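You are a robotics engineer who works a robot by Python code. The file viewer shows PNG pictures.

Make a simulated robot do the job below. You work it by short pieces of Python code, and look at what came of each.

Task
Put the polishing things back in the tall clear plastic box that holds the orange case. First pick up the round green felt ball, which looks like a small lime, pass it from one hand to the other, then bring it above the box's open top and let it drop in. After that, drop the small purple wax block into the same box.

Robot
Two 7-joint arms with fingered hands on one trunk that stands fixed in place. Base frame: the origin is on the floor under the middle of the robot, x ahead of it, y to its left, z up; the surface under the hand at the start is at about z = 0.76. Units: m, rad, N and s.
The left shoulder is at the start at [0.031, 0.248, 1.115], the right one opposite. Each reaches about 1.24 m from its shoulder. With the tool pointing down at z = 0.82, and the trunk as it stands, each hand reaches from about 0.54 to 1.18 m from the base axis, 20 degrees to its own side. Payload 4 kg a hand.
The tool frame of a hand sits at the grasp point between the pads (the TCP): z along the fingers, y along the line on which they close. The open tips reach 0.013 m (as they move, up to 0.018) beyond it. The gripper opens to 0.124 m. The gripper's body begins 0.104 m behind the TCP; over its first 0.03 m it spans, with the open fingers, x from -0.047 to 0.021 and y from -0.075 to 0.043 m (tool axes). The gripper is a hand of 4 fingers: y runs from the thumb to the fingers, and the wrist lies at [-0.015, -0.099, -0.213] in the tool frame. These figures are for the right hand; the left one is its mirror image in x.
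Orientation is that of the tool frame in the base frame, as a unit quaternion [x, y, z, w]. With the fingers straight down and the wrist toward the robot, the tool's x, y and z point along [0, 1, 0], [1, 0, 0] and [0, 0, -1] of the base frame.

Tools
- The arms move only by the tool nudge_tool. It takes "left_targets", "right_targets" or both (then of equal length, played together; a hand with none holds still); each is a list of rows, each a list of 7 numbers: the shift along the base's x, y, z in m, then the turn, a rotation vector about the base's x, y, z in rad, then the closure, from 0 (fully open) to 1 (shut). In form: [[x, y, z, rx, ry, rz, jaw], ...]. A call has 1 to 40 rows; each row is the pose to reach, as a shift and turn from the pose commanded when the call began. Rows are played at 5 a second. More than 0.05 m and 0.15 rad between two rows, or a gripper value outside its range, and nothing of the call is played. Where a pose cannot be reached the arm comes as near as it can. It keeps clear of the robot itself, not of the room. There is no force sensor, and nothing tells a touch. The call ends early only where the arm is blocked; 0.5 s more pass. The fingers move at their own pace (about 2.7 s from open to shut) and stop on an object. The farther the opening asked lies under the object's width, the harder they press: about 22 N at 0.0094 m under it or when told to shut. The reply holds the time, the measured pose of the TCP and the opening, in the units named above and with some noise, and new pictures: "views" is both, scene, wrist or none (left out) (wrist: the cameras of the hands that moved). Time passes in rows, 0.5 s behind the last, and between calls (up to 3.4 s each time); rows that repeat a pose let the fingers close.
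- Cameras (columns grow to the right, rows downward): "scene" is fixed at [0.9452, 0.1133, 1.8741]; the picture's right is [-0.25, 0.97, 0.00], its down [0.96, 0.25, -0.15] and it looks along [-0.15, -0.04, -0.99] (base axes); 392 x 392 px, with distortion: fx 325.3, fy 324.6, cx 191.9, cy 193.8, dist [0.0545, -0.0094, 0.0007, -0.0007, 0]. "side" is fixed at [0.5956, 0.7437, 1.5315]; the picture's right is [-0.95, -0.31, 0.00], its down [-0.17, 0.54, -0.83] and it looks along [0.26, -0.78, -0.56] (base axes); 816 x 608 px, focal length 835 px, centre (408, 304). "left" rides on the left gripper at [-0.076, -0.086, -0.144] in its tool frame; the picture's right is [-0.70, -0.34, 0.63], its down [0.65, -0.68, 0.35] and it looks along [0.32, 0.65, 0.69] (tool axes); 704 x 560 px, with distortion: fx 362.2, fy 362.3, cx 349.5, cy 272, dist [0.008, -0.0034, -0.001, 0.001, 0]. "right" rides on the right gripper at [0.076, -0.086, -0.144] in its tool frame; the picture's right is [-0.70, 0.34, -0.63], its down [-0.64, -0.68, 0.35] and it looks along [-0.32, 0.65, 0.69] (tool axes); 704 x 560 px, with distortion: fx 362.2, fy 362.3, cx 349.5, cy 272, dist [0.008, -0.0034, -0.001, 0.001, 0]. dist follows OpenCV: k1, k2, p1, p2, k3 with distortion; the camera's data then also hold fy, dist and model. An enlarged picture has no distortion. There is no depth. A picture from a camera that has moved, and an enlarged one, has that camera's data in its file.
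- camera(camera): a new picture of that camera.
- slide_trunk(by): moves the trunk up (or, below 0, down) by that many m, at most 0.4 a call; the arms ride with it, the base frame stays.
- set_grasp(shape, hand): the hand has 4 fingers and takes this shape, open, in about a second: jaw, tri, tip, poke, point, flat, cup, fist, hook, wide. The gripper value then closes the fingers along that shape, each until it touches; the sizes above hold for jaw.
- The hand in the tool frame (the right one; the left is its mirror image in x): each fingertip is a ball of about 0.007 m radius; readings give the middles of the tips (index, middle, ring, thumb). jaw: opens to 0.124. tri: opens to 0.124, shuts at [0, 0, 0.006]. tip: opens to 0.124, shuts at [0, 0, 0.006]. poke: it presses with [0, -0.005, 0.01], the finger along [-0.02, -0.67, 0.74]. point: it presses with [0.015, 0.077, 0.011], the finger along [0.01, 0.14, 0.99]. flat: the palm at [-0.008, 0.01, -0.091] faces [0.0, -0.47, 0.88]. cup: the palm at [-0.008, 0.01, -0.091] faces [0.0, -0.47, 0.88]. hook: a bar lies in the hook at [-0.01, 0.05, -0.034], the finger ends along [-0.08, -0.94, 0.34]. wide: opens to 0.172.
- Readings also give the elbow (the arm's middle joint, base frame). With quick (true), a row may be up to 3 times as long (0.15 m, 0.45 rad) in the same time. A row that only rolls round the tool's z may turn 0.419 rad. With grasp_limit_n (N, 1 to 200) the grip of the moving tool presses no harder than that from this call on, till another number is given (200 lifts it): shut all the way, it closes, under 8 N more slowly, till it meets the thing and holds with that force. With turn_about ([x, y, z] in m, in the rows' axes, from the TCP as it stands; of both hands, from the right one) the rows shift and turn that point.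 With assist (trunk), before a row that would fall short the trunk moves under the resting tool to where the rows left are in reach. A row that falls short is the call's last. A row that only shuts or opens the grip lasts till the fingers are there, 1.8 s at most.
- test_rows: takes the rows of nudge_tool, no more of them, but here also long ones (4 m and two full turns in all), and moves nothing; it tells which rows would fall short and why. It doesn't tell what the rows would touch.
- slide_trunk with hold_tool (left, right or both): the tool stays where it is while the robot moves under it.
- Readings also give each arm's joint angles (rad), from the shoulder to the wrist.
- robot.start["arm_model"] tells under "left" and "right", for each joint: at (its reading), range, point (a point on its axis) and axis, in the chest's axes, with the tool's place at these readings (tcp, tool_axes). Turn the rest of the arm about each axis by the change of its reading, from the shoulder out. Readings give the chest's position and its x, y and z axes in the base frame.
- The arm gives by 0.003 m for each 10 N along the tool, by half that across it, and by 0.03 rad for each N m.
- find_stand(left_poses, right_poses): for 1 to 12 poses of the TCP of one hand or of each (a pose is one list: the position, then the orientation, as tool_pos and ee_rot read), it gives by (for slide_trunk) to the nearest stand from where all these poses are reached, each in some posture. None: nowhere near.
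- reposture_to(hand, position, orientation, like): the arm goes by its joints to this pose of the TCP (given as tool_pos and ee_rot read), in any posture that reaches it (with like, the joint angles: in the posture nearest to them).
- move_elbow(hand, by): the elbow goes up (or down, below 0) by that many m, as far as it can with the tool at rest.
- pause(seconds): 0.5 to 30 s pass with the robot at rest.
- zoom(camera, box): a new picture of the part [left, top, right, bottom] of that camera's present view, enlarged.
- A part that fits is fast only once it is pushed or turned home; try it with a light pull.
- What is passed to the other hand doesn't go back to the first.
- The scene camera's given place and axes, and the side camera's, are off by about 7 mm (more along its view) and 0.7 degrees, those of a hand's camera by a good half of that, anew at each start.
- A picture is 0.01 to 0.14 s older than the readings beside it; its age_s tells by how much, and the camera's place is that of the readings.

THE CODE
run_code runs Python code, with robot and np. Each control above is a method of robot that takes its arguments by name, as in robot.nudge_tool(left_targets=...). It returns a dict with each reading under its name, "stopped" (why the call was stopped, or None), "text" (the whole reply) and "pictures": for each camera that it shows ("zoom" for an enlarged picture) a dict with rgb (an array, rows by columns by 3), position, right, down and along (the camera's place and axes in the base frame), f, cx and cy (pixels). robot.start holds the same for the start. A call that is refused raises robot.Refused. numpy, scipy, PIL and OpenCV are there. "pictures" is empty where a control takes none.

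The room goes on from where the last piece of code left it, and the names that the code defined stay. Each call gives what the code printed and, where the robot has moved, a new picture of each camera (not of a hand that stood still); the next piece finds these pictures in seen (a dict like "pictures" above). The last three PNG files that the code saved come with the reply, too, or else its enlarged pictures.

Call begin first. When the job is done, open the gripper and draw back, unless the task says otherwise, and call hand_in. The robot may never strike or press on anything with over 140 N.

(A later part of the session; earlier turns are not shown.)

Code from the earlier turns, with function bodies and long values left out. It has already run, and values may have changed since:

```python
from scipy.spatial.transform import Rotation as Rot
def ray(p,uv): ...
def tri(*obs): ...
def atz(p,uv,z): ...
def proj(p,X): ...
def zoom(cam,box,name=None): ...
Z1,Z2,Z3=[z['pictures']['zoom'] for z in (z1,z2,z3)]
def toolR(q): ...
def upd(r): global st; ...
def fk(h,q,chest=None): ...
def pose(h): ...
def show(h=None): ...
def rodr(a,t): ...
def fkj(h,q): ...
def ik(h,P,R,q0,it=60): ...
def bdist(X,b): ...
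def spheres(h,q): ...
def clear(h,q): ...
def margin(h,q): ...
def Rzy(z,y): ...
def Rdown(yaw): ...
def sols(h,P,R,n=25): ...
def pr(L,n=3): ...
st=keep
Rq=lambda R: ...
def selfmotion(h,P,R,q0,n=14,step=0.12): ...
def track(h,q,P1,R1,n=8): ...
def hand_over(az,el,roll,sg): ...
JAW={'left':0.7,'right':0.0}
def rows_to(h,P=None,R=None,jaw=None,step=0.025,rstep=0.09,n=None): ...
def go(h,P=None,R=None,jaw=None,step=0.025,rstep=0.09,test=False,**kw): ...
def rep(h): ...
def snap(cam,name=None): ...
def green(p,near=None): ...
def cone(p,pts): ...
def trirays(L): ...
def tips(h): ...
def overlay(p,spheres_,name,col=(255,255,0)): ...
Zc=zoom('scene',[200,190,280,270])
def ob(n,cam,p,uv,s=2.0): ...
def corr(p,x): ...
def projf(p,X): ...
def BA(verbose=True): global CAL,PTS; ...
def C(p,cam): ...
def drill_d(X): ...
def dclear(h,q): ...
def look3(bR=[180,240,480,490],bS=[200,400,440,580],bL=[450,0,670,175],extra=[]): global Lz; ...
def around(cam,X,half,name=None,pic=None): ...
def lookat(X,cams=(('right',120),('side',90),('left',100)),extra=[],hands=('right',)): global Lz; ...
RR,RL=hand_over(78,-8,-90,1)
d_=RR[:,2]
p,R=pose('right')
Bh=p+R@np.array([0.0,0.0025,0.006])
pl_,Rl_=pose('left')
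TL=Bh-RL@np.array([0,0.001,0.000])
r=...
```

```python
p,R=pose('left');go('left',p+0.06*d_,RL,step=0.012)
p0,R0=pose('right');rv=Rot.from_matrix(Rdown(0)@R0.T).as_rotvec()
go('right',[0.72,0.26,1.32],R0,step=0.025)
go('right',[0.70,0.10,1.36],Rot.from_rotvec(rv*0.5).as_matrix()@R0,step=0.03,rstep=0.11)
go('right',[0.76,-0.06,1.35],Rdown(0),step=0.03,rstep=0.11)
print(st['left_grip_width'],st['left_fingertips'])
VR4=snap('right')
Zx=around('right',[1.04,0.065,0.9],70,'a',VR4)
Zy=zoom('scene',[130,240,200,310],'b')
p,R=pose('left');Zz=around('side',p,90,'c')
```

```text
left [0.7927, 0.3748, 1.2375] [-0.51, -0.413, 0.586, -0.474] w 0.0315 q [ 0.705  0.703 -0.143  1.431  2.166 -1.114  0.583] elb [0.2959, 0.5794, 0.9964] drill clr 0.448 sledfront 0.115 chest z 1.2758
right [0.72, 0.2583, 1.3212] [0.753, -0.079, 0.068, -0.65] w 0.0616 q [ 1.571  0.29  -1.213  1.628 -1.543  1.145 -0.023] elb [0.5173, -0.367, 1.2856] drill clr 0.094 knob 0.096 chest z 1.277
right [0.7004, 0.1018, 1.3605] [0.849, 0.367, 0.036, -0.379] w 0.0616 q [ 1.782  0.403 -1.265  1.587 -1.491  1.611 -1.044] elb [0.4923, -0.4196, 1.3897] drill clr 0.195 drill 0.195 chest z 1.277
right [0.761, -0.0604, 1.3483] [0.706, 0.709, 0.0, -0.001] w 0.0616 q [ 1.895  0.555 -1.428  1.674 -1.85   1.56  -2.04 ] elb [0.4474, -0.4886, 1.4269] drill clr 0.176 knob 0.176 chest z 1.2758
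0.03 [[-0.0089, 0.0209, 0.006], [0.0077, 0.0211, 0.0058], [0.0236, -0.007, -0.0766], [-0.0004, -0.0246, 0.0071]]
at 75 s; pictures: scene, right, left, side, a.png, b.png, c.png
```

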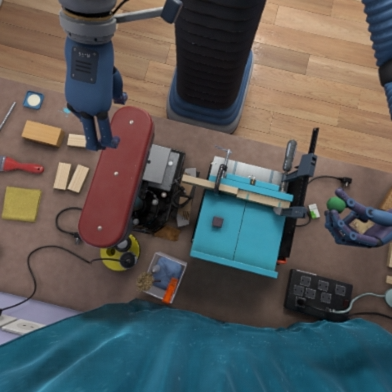

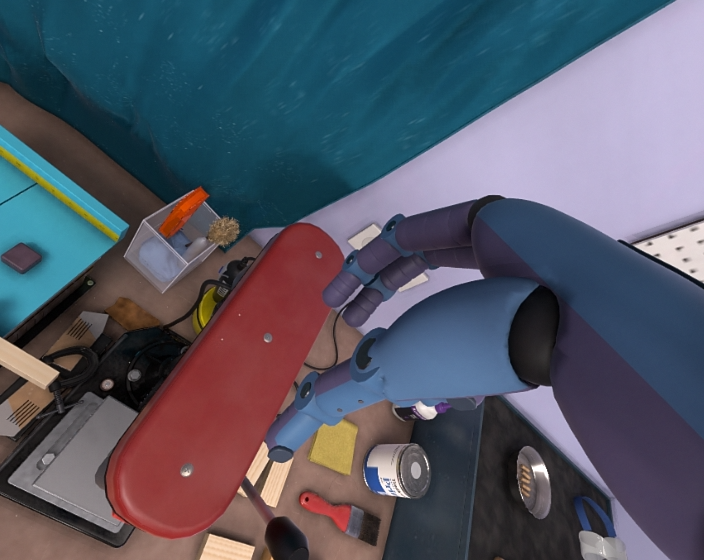

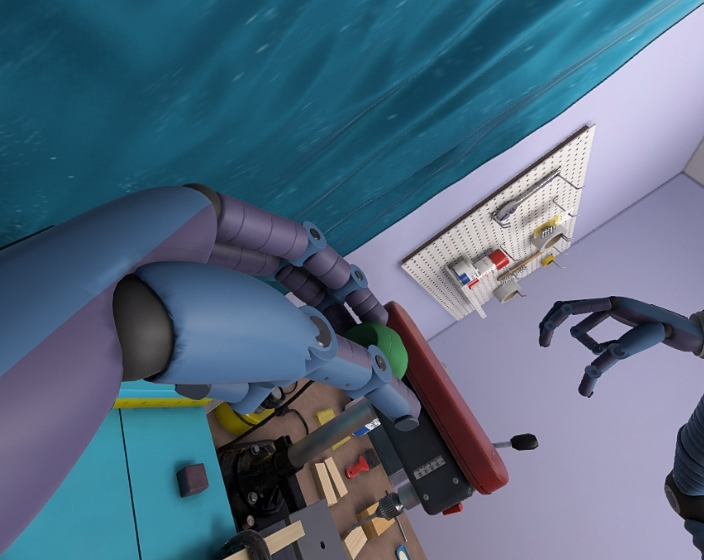

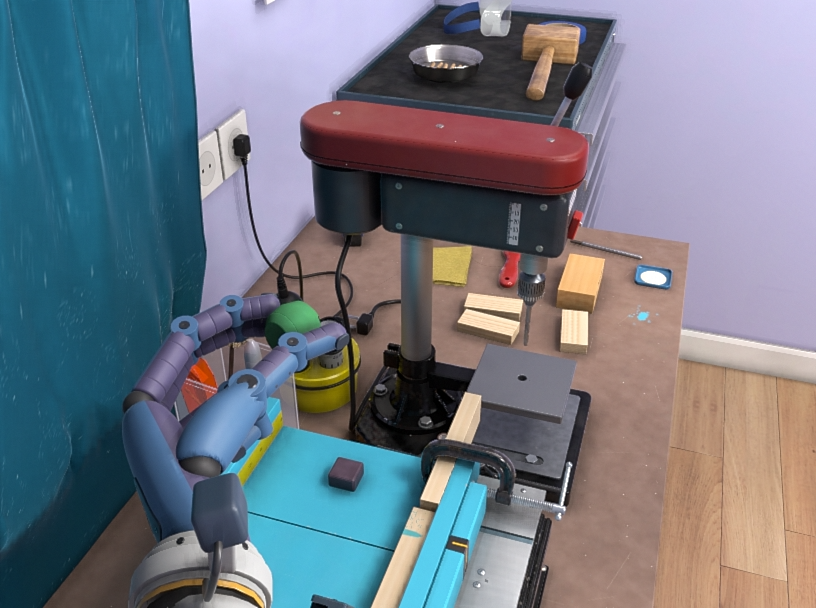

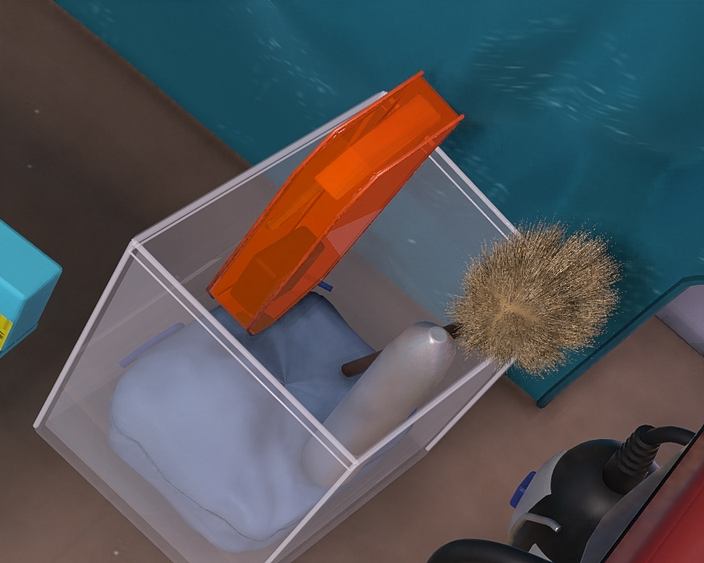

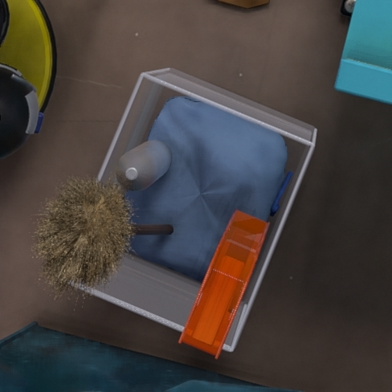

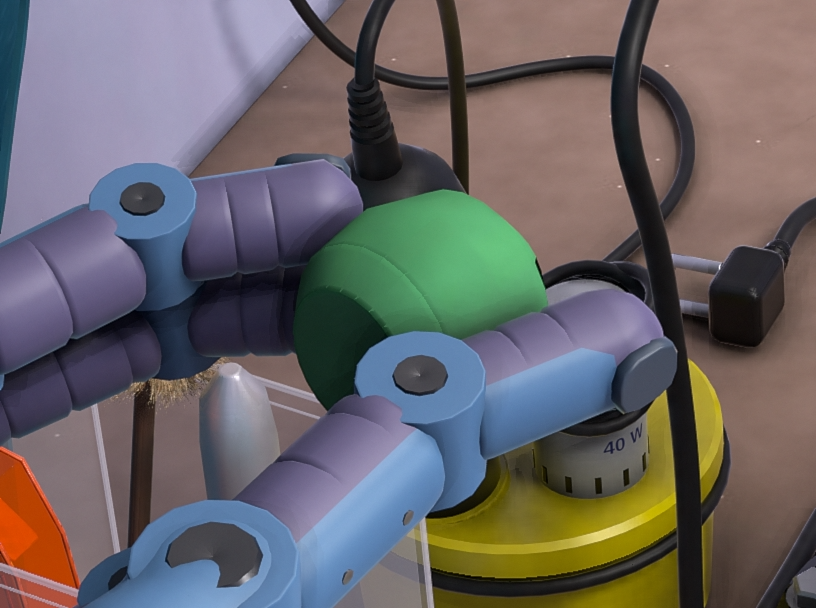

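```python
cx,cy,c2=C(Zx,'right'),C(Zy,'scene'),C(Z2,'side')
for n,a,b,c in [('A',(134,241),(316,143),(360,243)),('B',(384,92),(231,351),(204,187)),('C',(355,461),(142,74),(451,150)),('rod tip',(436,335),(131,173),(369,123)),('brush',(533,298),(84,236),(331,93)),('orange top',(443,94),(199,351),(212,144)),('orange low',(230,312),(252,218),(312,325)),('stem foot',(347,370),(171,230),(324,279))]:
    print(n,tri((cx,a),(cy,b),(c2,c)))
print('rod foot',tri((cx,(322,470)),(cy,(155,157))))
DROP=np.array([1.022,0.074,0.95])
go('left',[0.88,0.26,1.10],Rdown(-35),test=True)
print(robot.test_rows(left_targets=[list(np.r_[np.array([0.88,0.26,1.10])-pose('left')[0],Rot.from_matrix(Rdown(-35)@pose('left')[1].T).as_rotvec(),1]),list(np.r_[DROP-pose('left')[0],Rot.from_matrix(Rdown(-35)@pose('left')[1].T).as_rotvec(),1])])['text'])
```

```text
A (array([0.9909, 0.1192, 0.9153]), [0.0018, 0.0016, 0.0003])
B (array([1.0997, 0.1039, 0.9148]), [0.0006, 0.0007, 0.0002])
C (array([0.9791, 0.0248, 0.9147]), [0.0007, 0.0007, 0.0003])
rod tip (array([1.0271, 0.0337, 0.9291]), [0.0006, 0.0006, 0.0005])
brush (array([1.0611, 0.0191, 0.9333]), [0.0006, 0.001, 0.0006])
orange top (array([1.1005, 0.0884, 0.935 ]), [0.0013, 0.0012, 0.0004])
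orange low (array([1.0456, 0.0962, 0.8166]), [0.0022, 0.002, 0.001])
stem foot (array([1.0622, 0.0528, 0.811 ]), [0.0015, 0.0015, 0.0002])
rod foot (array([1.026 , 0.0333, 0.8036]), [0.001, 0.001])
every row is in reach
left fingertips at the last pose, as now bent (base frame): [[0.892, 0.24, 1.095], [0.902, 0.254, 1.095], [0.888, 0.283, 1.177], [0.859, 0.274, 1.093]]
every row is in reach
left fingertips at the last pose, as now bent (base frame): [[1.034, 0.054, 0.945], [1.044, 0.068, 0.945], [1.03, 0.097, 1.027], [1.001, 0.088, 0.943]]
at 75 s; pictures: scene, side
```

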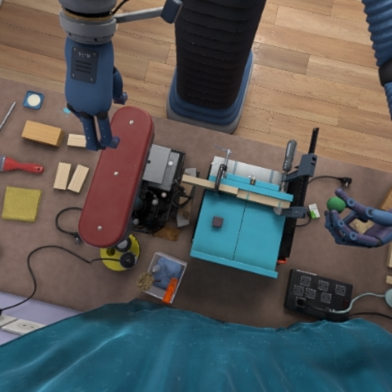

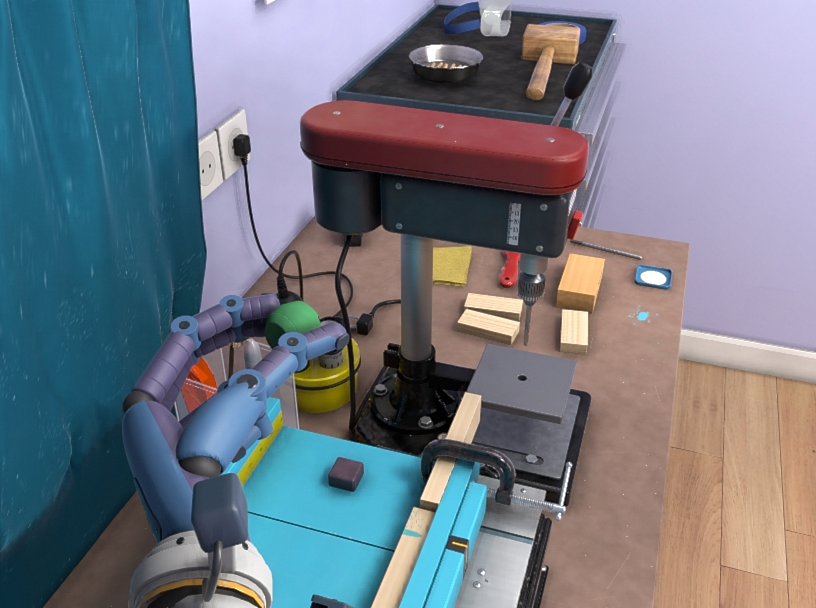

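```python
RD=Rdown(-22)
go('left',[0.86,0.28,1.13],RD,step=0.02,rstep=0.08)
if st['left_grip_width']>0.025:
    go('left',[0.97,0.14,1.04],RD,step=0.02)
    go('left',[1.016,0.075,1.0],RD,step=0.012)
print(st['left_fingertips'])
p,R=pose('left');Bh=p+R@np.array([0,-0.001,0.001])
lookat(np.array([1.02,0.07,0.95]),cams=(('left',200),('side',130),('right',90)),extra=[(Bh,0.0165),(np.array([1.016,0.074,0.915]),0.0165)],hands=('left',))
```

```text
left [0.8601, 0.2798, 1.1313] [0.828, 0.561, 0.003, -0.003] w 0.0299 q [ 1.201  0.719 -0.841  1.562  1.072 -1.398  0.253] elb [0.402, 0.5702, 1.1507] drill clr 0.257 sledfront 0.177 chest z 1.278
left [0.9695, 0.1388, 1.0393] [0.829, 0.56, -0.001, 0.001] w 0.0313 q [ 1.234  0.414 -0.953  1.199  0.941 -1.236  0.232] elb [0.4766, 0.431, 1.1344] drill clr 0.099 drill 0.101 chest z 1.2774
left [1.0162, 0.0758, 0.9988] [0.831, 0.557, 0.002, 0.0] w 0.0313 q [ 1.257  0.255 -0.974  0.962  0.902 -1.138  0.173] elb [0.5014, 0.3476, 1.1382] drill clr 0.038 drill 0.04 chest z 1.2772
[[-0.0095, 0.0202, 0.0054], [0.0077, 0.0211, 0.0058], [0.0236, -0.007, -0.0766], [0.0007, -0.0242, 0.0085]]
at 85 s; pictures: scene, left, side, a.png, b.png, c.png
```

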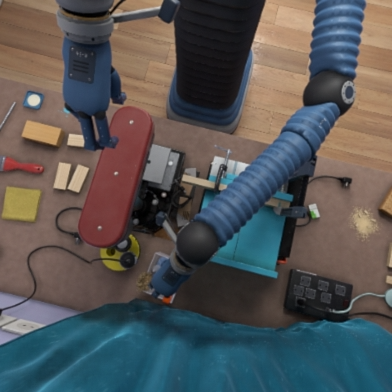

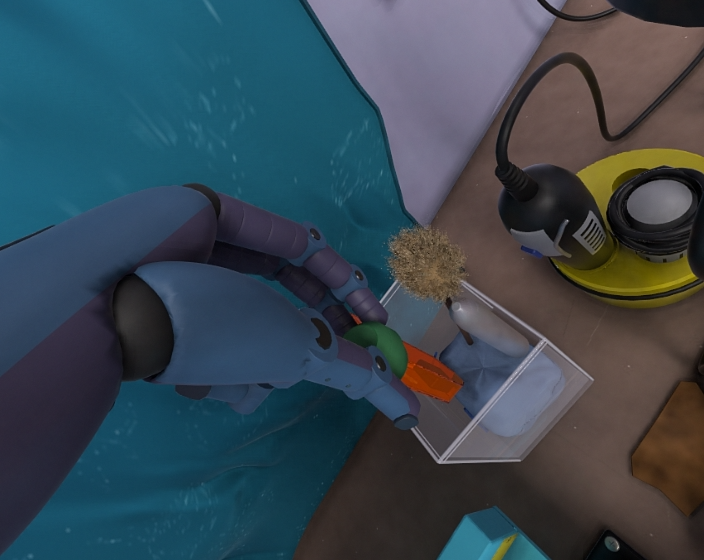

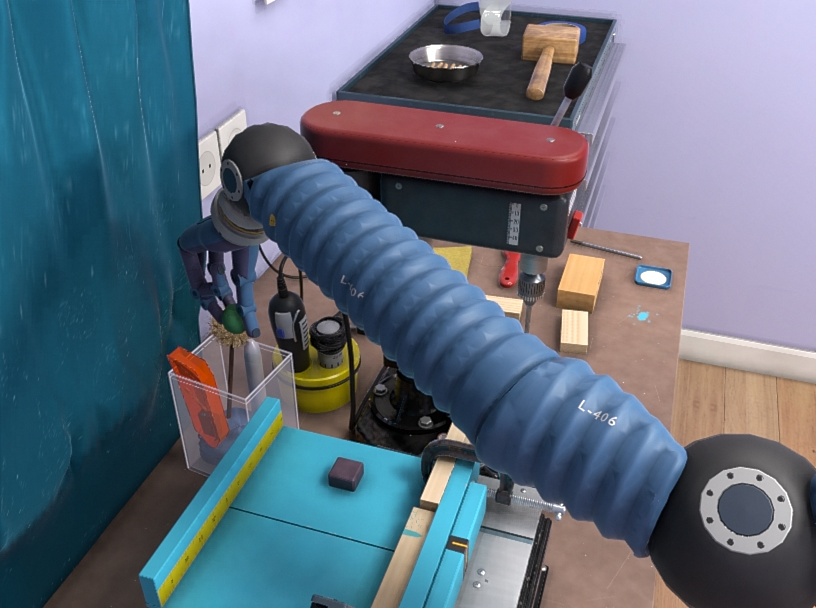

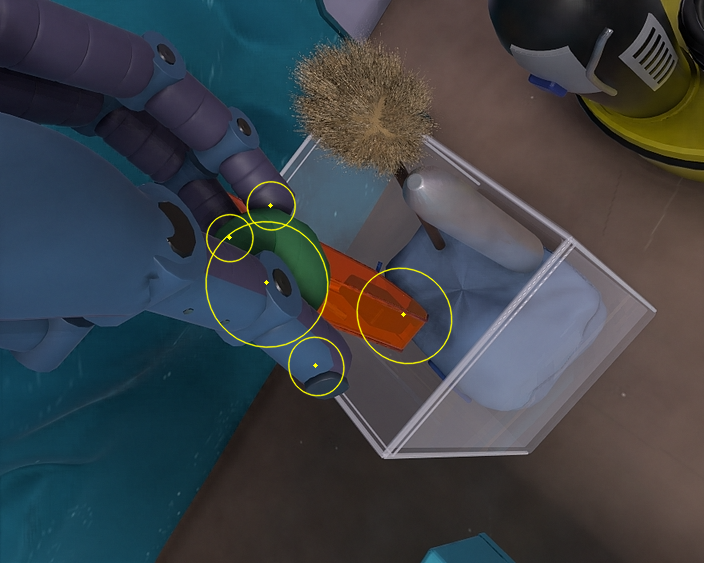

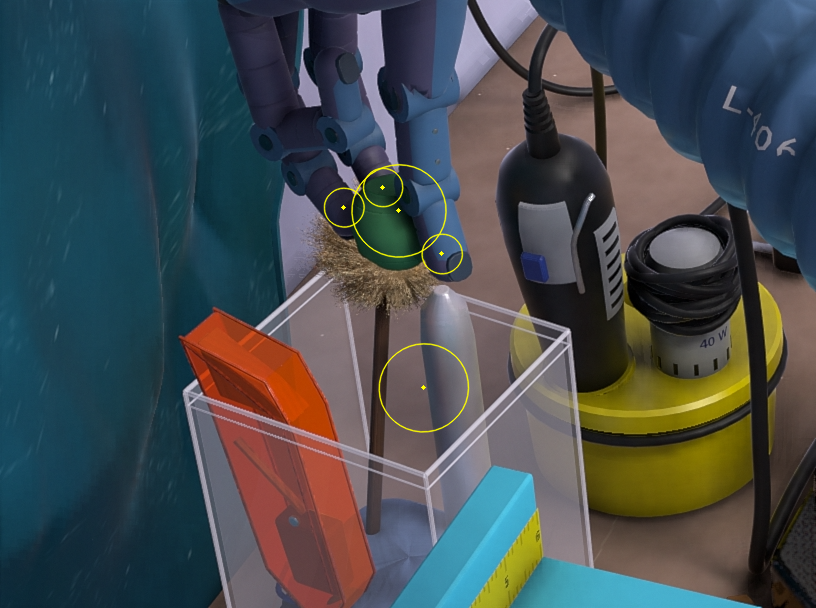

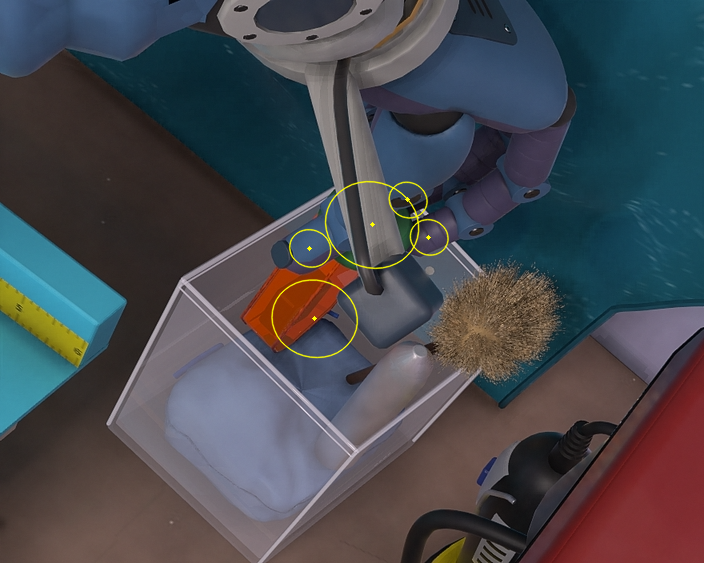

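```python
go('left',[1.016,0.075,0.956],RD,step=0.008)
p,R=pose('left')
Zpre=around('side',[1.02,0.07,0.9],130,'a')
if np.linalg.norm(p-[1.016,0.075,0.956])<0.005 and st['left_grip_width']>0.025:
    r=upd(robot.nudge_tool(left_targets=[[0,0,0,0,0,0,0.56]]*2));JAW['left']=0.56
    print(r['left_grip_width'])
    upd(robot.pause(seconds=1))
    go('left',[1.005,0.09,1.02],RD,step=0.015)
Zb_=around('side',[1.02,0.07,0.87],130,'b');Zc_=around('left',[1.03,0.07,0.84],130,'c')
```

```text
left [1.0167, 0.0744, 0.9569] [0.828, 0.56, 0.001, 0.0] w 0.0313 q [ 1.216  0.244 -0.976  0.941  0.876 -1.093  0.173] elb [0.4968, 0.3457, 1.119] drill clr 0.043 drill 0.037 chest z 1.2772
0.0549
left [1.0044, 0.091, 1.021] [0.829, 0.56, -0.002, -0.002] w 0.0542 q [ 1.262  0.295 -0.967  1.026  0.913 -1.183  0.197] elb [0.4996, 0.3722, 1.1421] drill clr 0.053 drill 0.055 chest z 1.2781
at 92 s; pictures: scene, left, side, a.png, b.png, c.png
```

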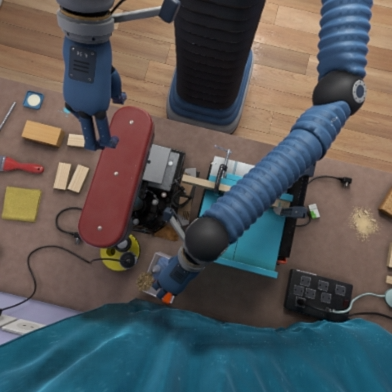

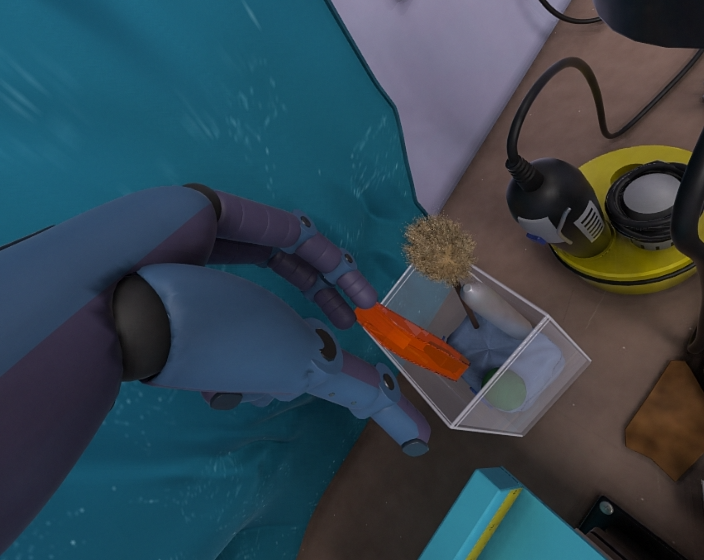

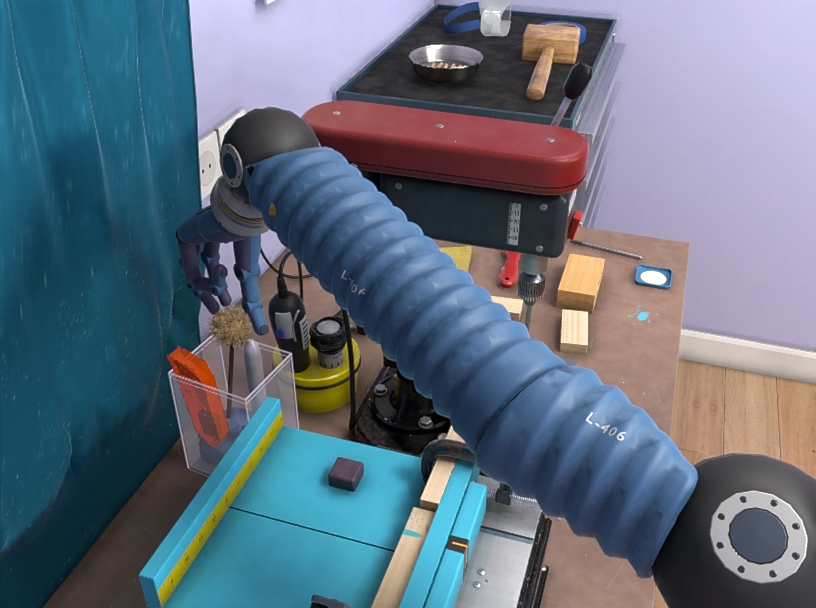

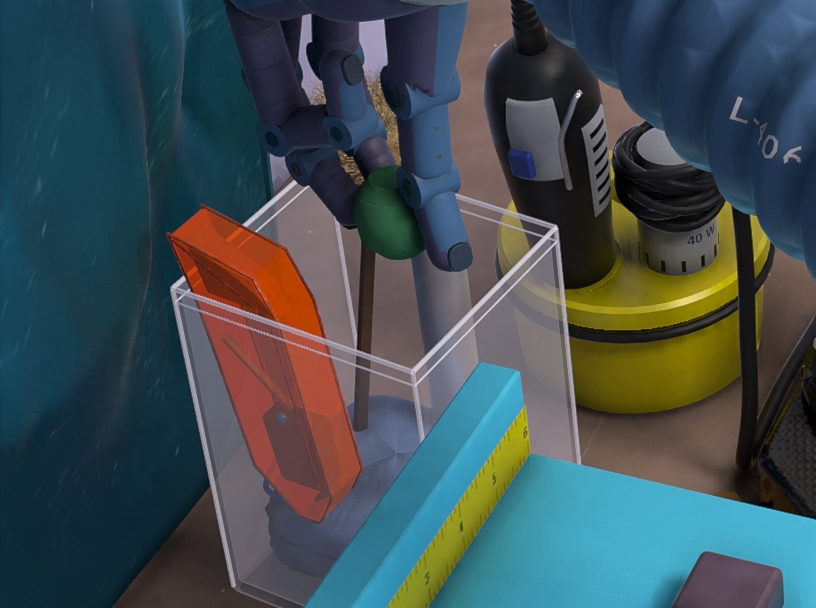

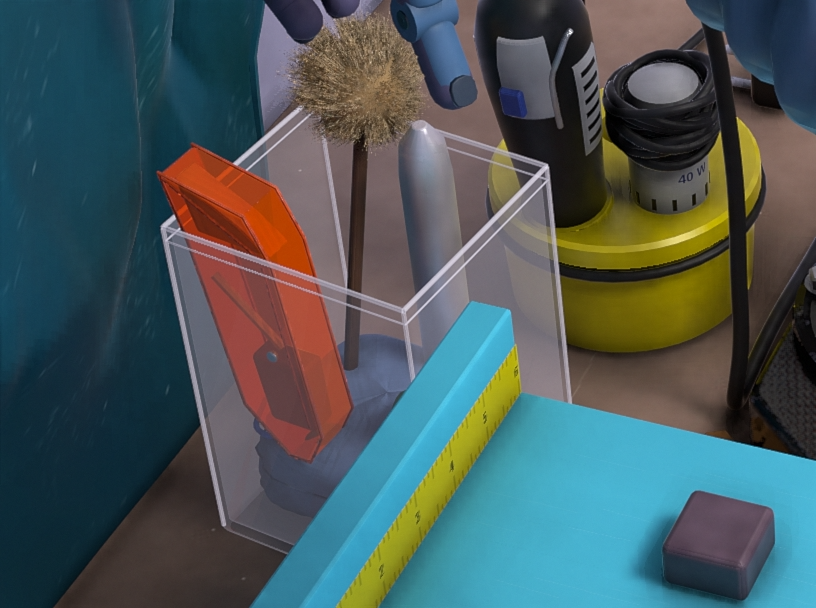

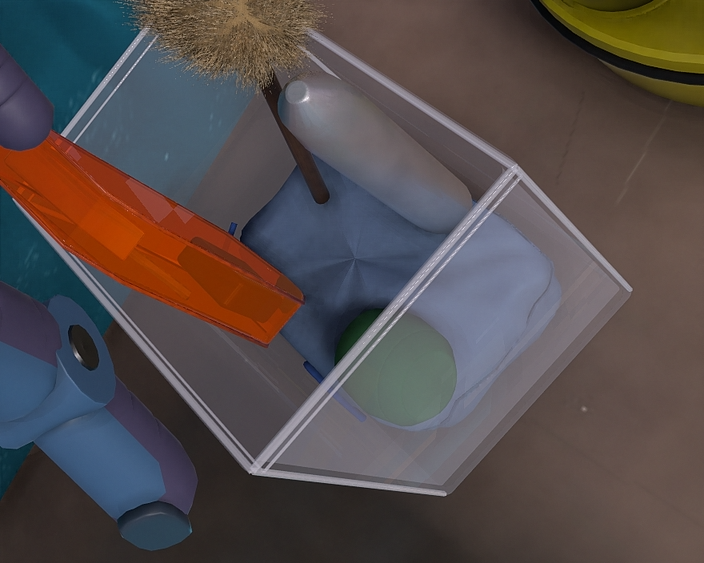

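```python
go('left',[0.93,0.16,1.04],Rdown(-15),jaw=0.48,step=0.025)
go('left',[0.846,0.178,1.0],Rdown(-5),step=0.02)
BLK=PTS['blk'].copy()
lookat(BLK,cams=(('left',80),('side',70),('right',60)),extra=[(BLK,0.002)],hands=('left',))
print([atz(C(Zc,'scene'),u,0.909).tolist() for u in [(66,126),(116,136),(105,185),(56,175)]])
```

```text
left [0.929, 0.1602, 1.0386] [0.795, 0.606, 0.001, 0.002] w 0.0627 q [ 1.183  0.497 -0.946  1.375  0.86  -1.293  0.422] elb [0.4556, 0.4698, 1.1179] drill clr 0.11 sledfront 0.107 chest z 1.2798
left [0.8457, 0.1791, 1.0007] [0.736, 0.677, -0.001, 0.001] w 0.0627 q [ 1.077  0.613 -0.956  1.646  0.737 -1.395  0.728] elb [0.4127, 0.5237, 1.0853] drill clr 0.109 sledfront 0.104 chest z 1.2767
[[0.8316, 0.1624, 0.909], [0.8301, 0.1931, 0.909], [0.8604, 0.1935, 0.909], [0.8619, 0.1635, 0.909]]
at 95 s; pictures: scene, left, side, a.png, b.png, c.png
```

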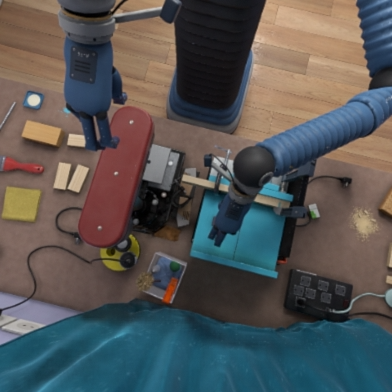

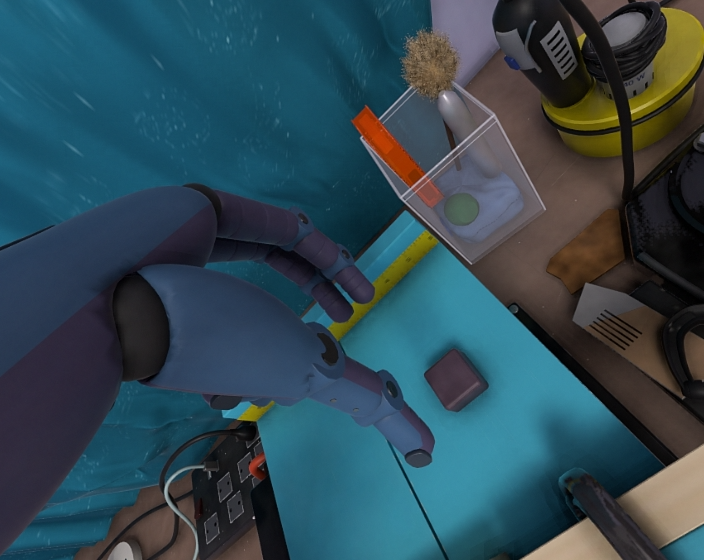

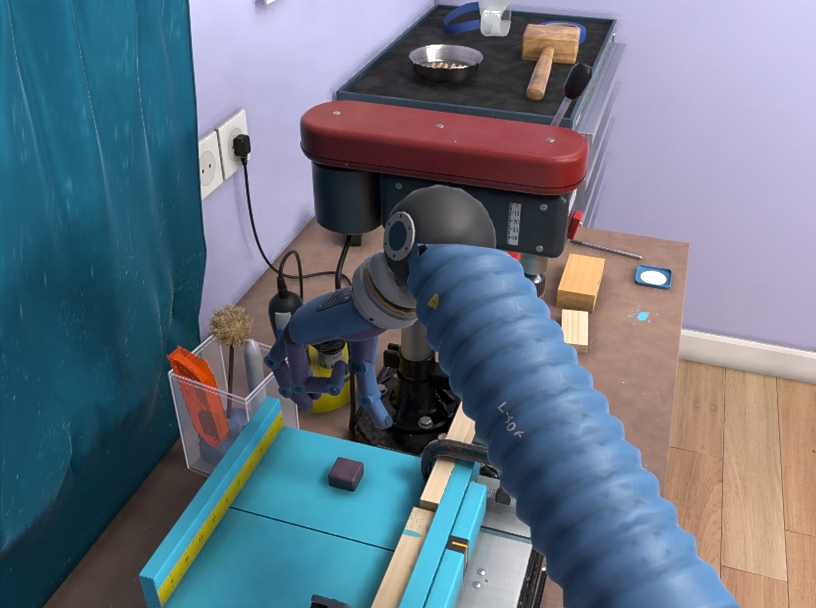

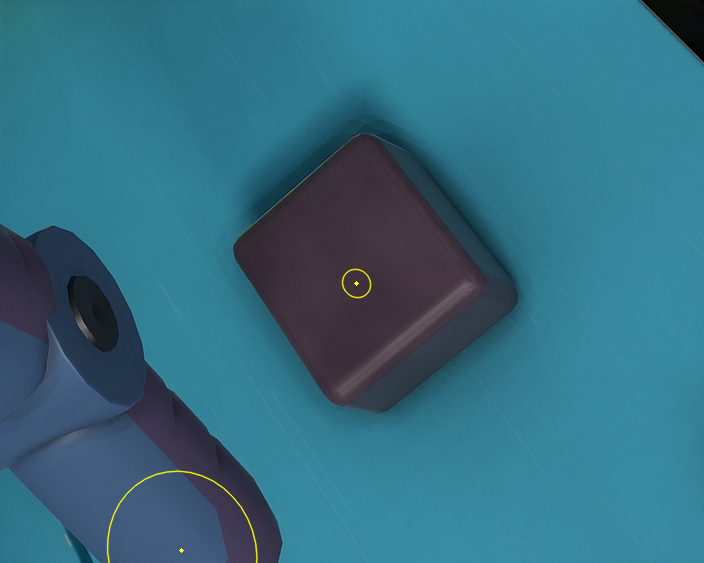

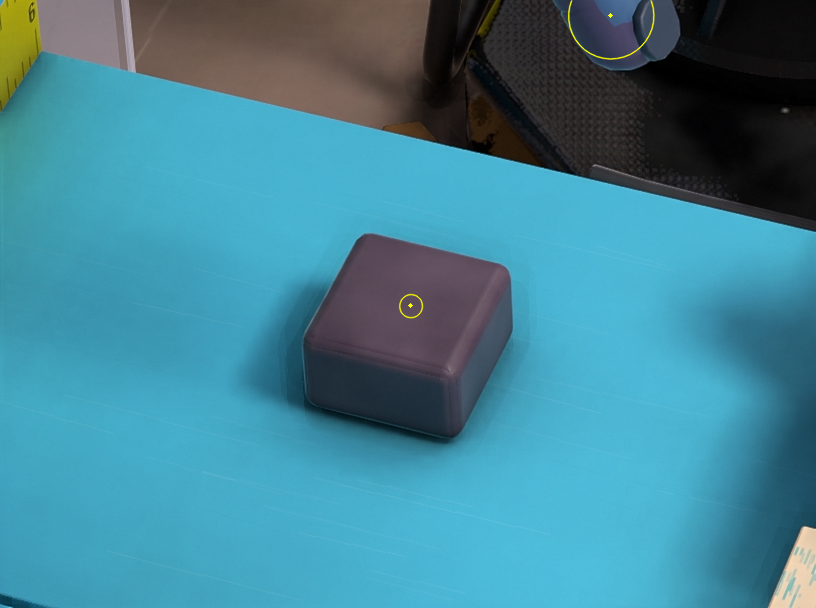

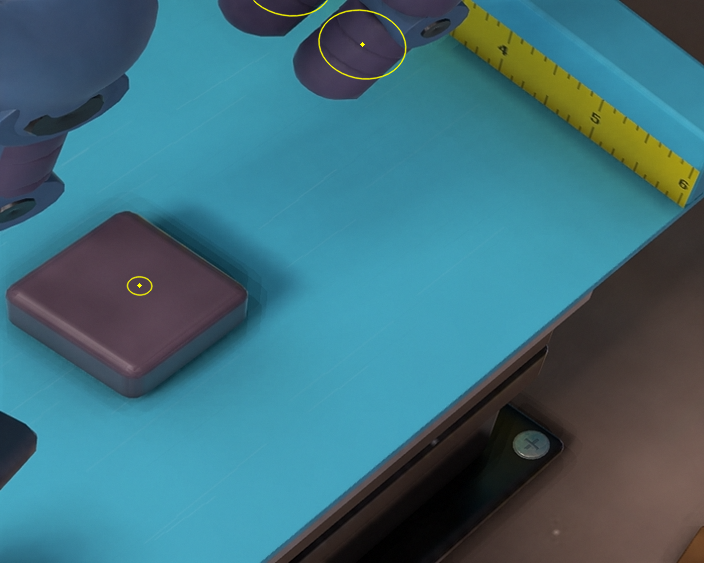

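```python
cl=C(Lz['left'],'left');print([atz(cl,u,0.909).tolist() for u in [(364,131),(232,250),(336,407),(482,286)]])
go('left',[0.846,0.178,0.945],Rdown(2),step=0.012)
upd(robot.pause(seconds=0.6))
lookat(BLK,cams=(('left',110),('side',70),('right',60)),extra=[(BLK,0.002)],hands=('left',))
```

```text
[[0.8629, 0.1633, 0.909], [0.8623, 0.1918, 0.909], [0.8341, 0.1916, 0.909], [0.8344, 0.1634, 0.909]]
left [0.8465, 0.1768, 0.9447] [0.695, 0.719, 0.001, 0.001] w 0.0627 q [ 1.018  0.59  -0.974  1.625  0.623 -1.395  0.846] elb [0.4014, 0.5113, 1.0587] drill clr 0.104 sledfront 0.08 chest z 1.2767
at 97 s; pictures: scene, left, side, a.png, b.png, c.png
```

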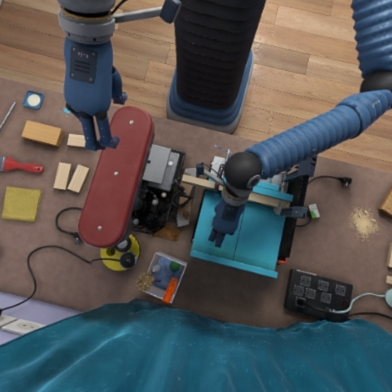

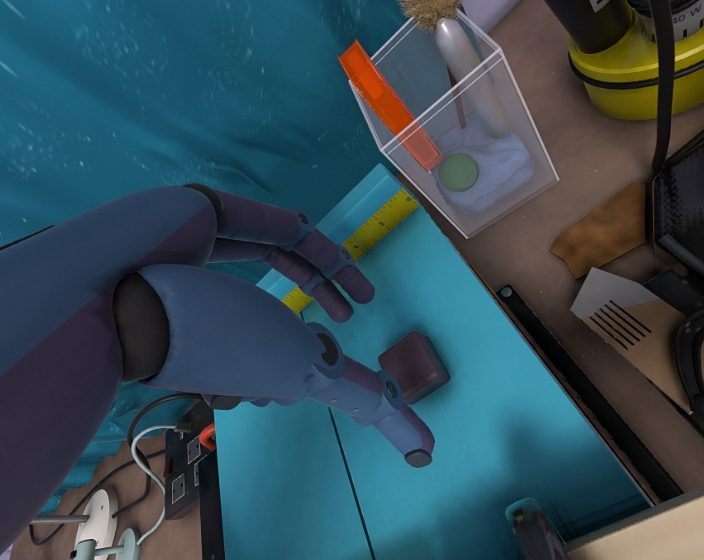

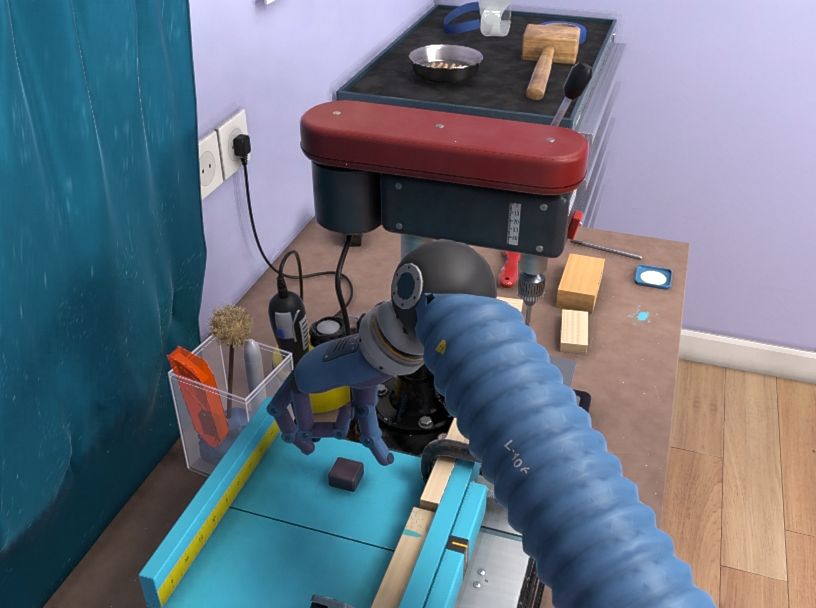

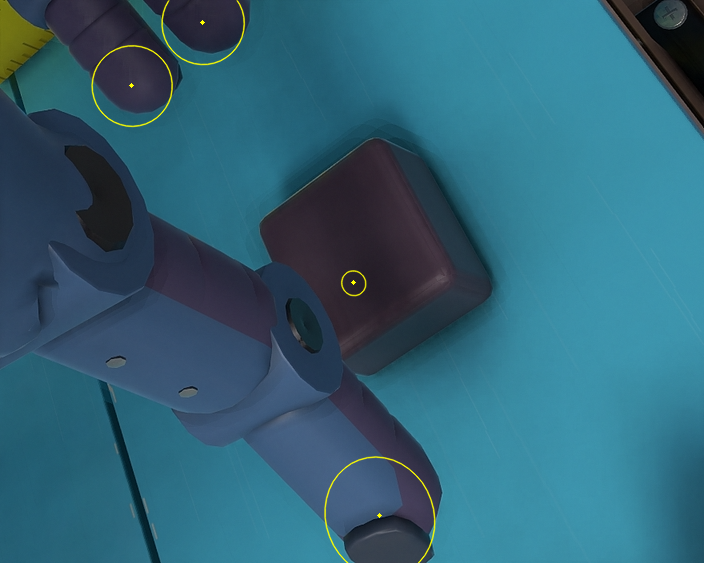

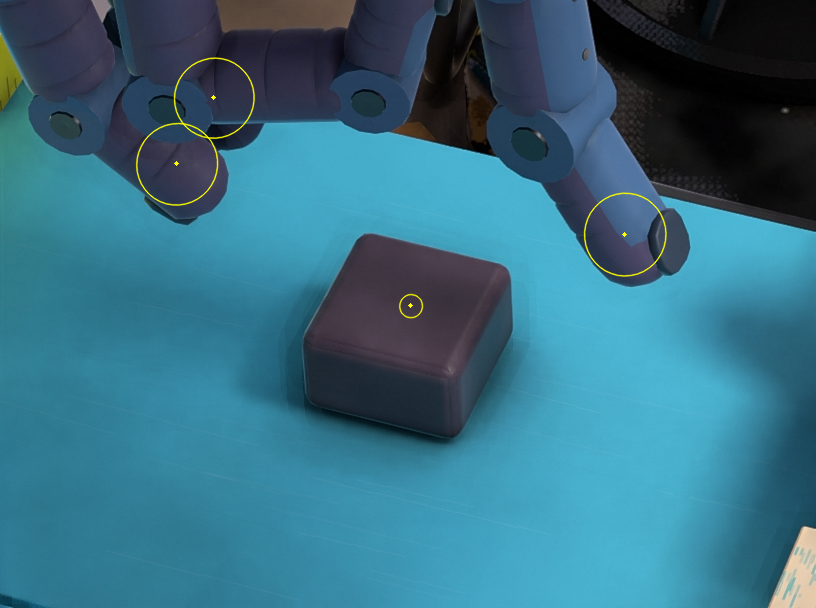

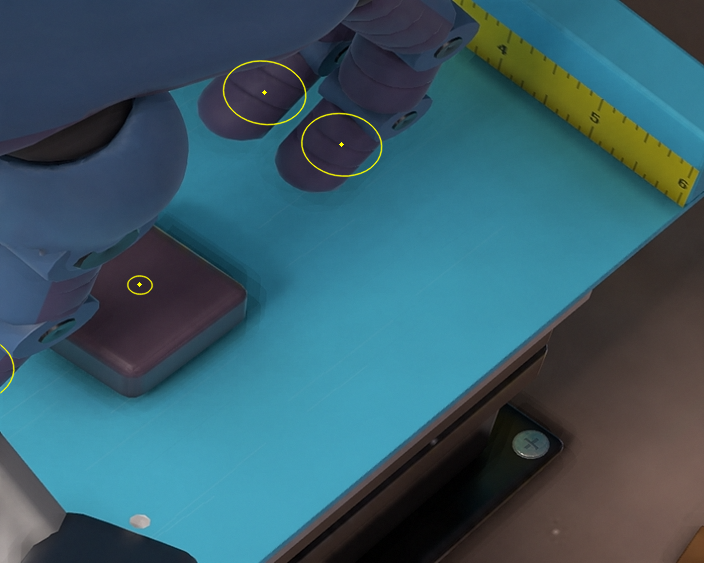

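```python
go('left',[0.8472,0.1778,0.9105],Rdown(1),step=0.007)
Zpre=around('side',BLK,70,'c')
r=upd(robot.nudge_tool(left_targets=[[0,0,0,0,0,0,0.64]]));print(r['left_grip_width'])
r=upd(robot.nudge_tool(left_targets=[[0,0,0,0,0,0,1.0]]*3,grasp_limit_n=6));JAW['left']=1.0
print(r['left_grip_width'],r['left_fingertips'])
r=upd(robot.pause(seconds=0.7));print(r['left_grip_width'],r['left_fingertips'],r['left_tool_pos'])
lookat(BLK,cams=(('left',110),('side',70)),extra=[],hands=())
```

```text
left [0.8473, 0.1765, 0.9103] [0.702, 0.712, -0.001, -0.003] w 0.0627 q [ 0.988  0.592 -0.997  1.602  0.611 -1.337  0.838] elb [0.3953, 0.5138, 1.0465] drill clr 0.108 sledfront 0.055 chest z 1.2768
0.0441
0.0324 [[-0.0087, 0.0244, 0.0052], [0.0074, 0.023, 0.0053], [0.0232, -0.009, -0.0745], [-0.0001, -0.0215, 0.0083]]
0.0324 [[-0.0094, 0.0239, 0.0048], [0.0074, 0.023, 0.0053], [0.0244, -0.0068, -0.0781], [-0.0001, -0.0215, 0.0083]] [0.8472, 0.1766, 0.9106]
at 102 s; pictures: scene, left, side, c.png, a.png, b.png
```

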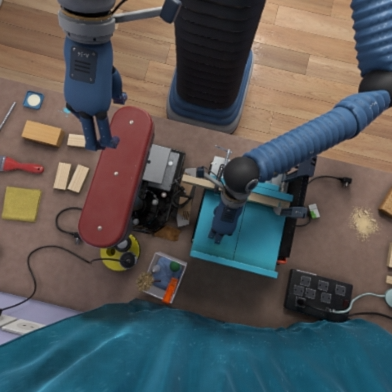

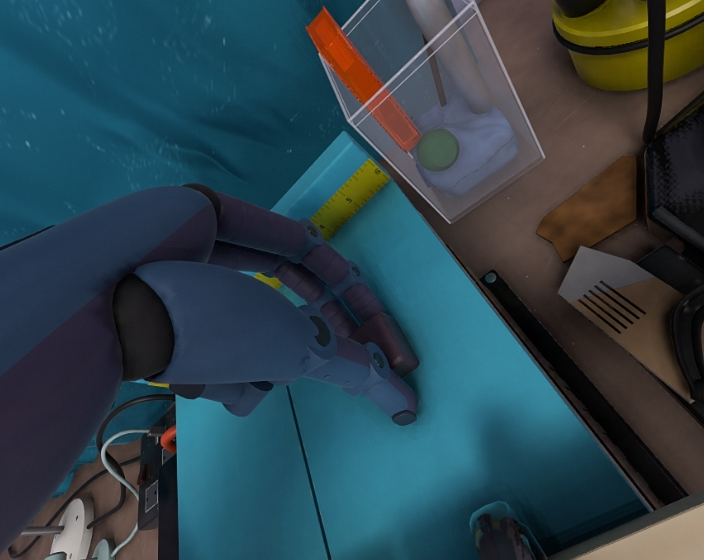

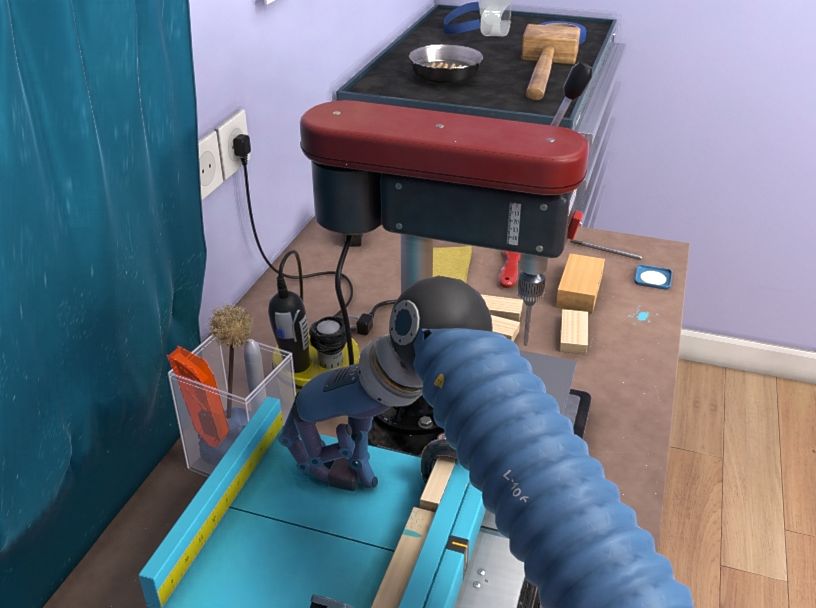

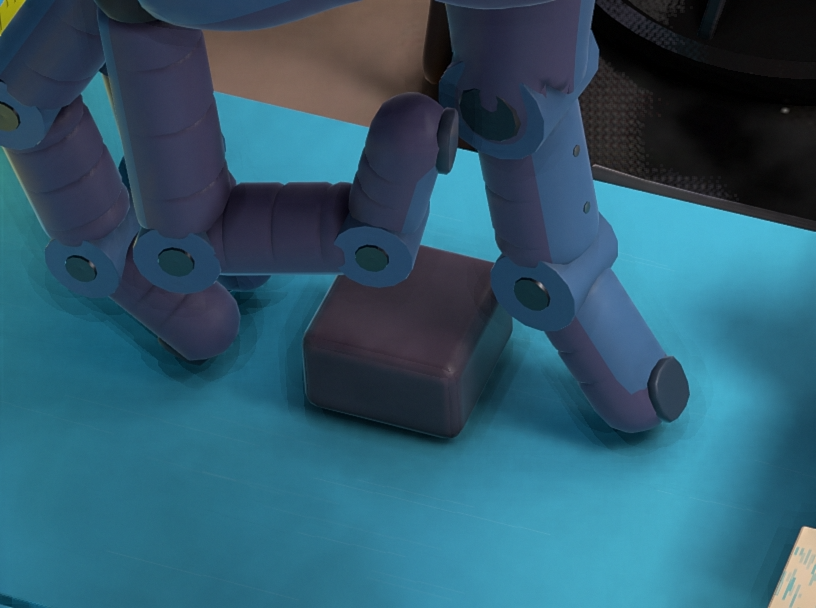

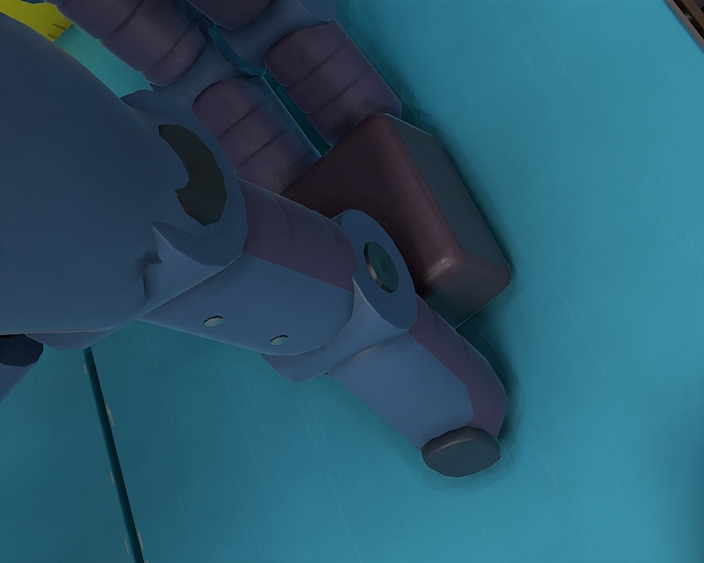

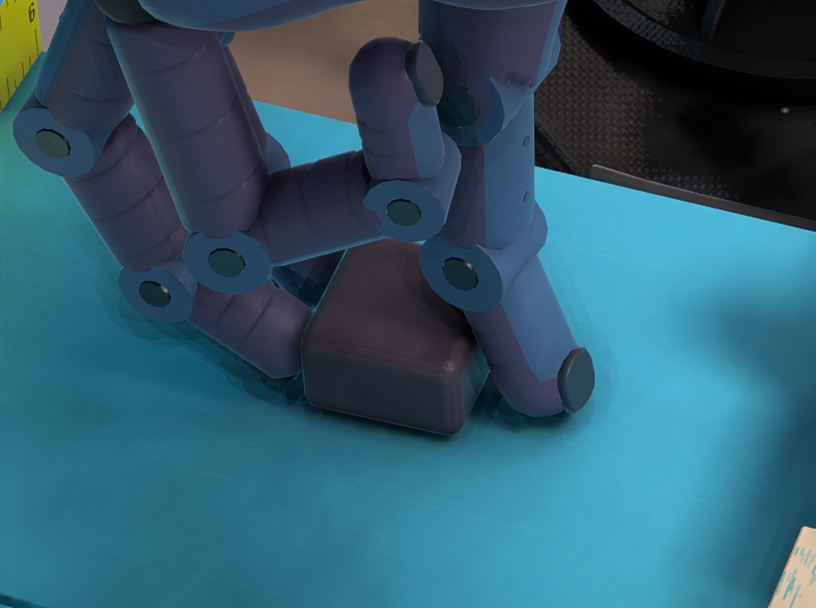

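```python
go('left',[0.8472,0.1775,0.922],Rdown(1),step=0.004)
print(st['left_fingertips'])
if st['left_grip_width']>0.022:
    go('left',[0.85,0.1775,0.95],Rdown(0),step=0.008)
    r=upd(robot.pause(seconds=1.5));print(r['left_grip_width'],r['left_fingertips'])
lookat(pose('left')[0],cams=(('left',110),('side',70)),extra=[],hands=())
Zy=zoom('scene',[130,240,200,310],'c')
```

```text
left [0.8476, 0.1785, 0.9223] [0.702, 0.712, -0.001, -0.003] w 0.0325 q [ 0.998  0.593 -0.99   1.609  0.62  -1.353  0.834] elb [0.3977, 0.5151, 1.0522] drill clr 0.108 sledfront 0.063 chest z 1.2768
[[-0.0094, 0.0239, 0.0048], [0.0074, 0.023, 0.0053], [0.0237, -0.0059, -0.0791], [-0.0001, -0.0215, 0.0083]]
left [0.8497, 0.1781, 0.9497] [0.705, 0.709, 0.0, 0.004] w 0.0318 q [ 1.019  0.595 -0.97   1.621  0.641 -1.372  0.82 ] elb [0.4018, 0.5148, 1.0574] drill clr 0.107 sledfront 0.081 chest z 1.2768
0.0318 [[-0.0094, 0.0239, 0.0048], [0.0085, 0.0231, 0.005], [0.0237, -0.0059, -0.0791], [-0.0001, -0.0215, 0.0083]]
at 106 s; pictures: scene, left, side, a.png, b.png, c.png
```

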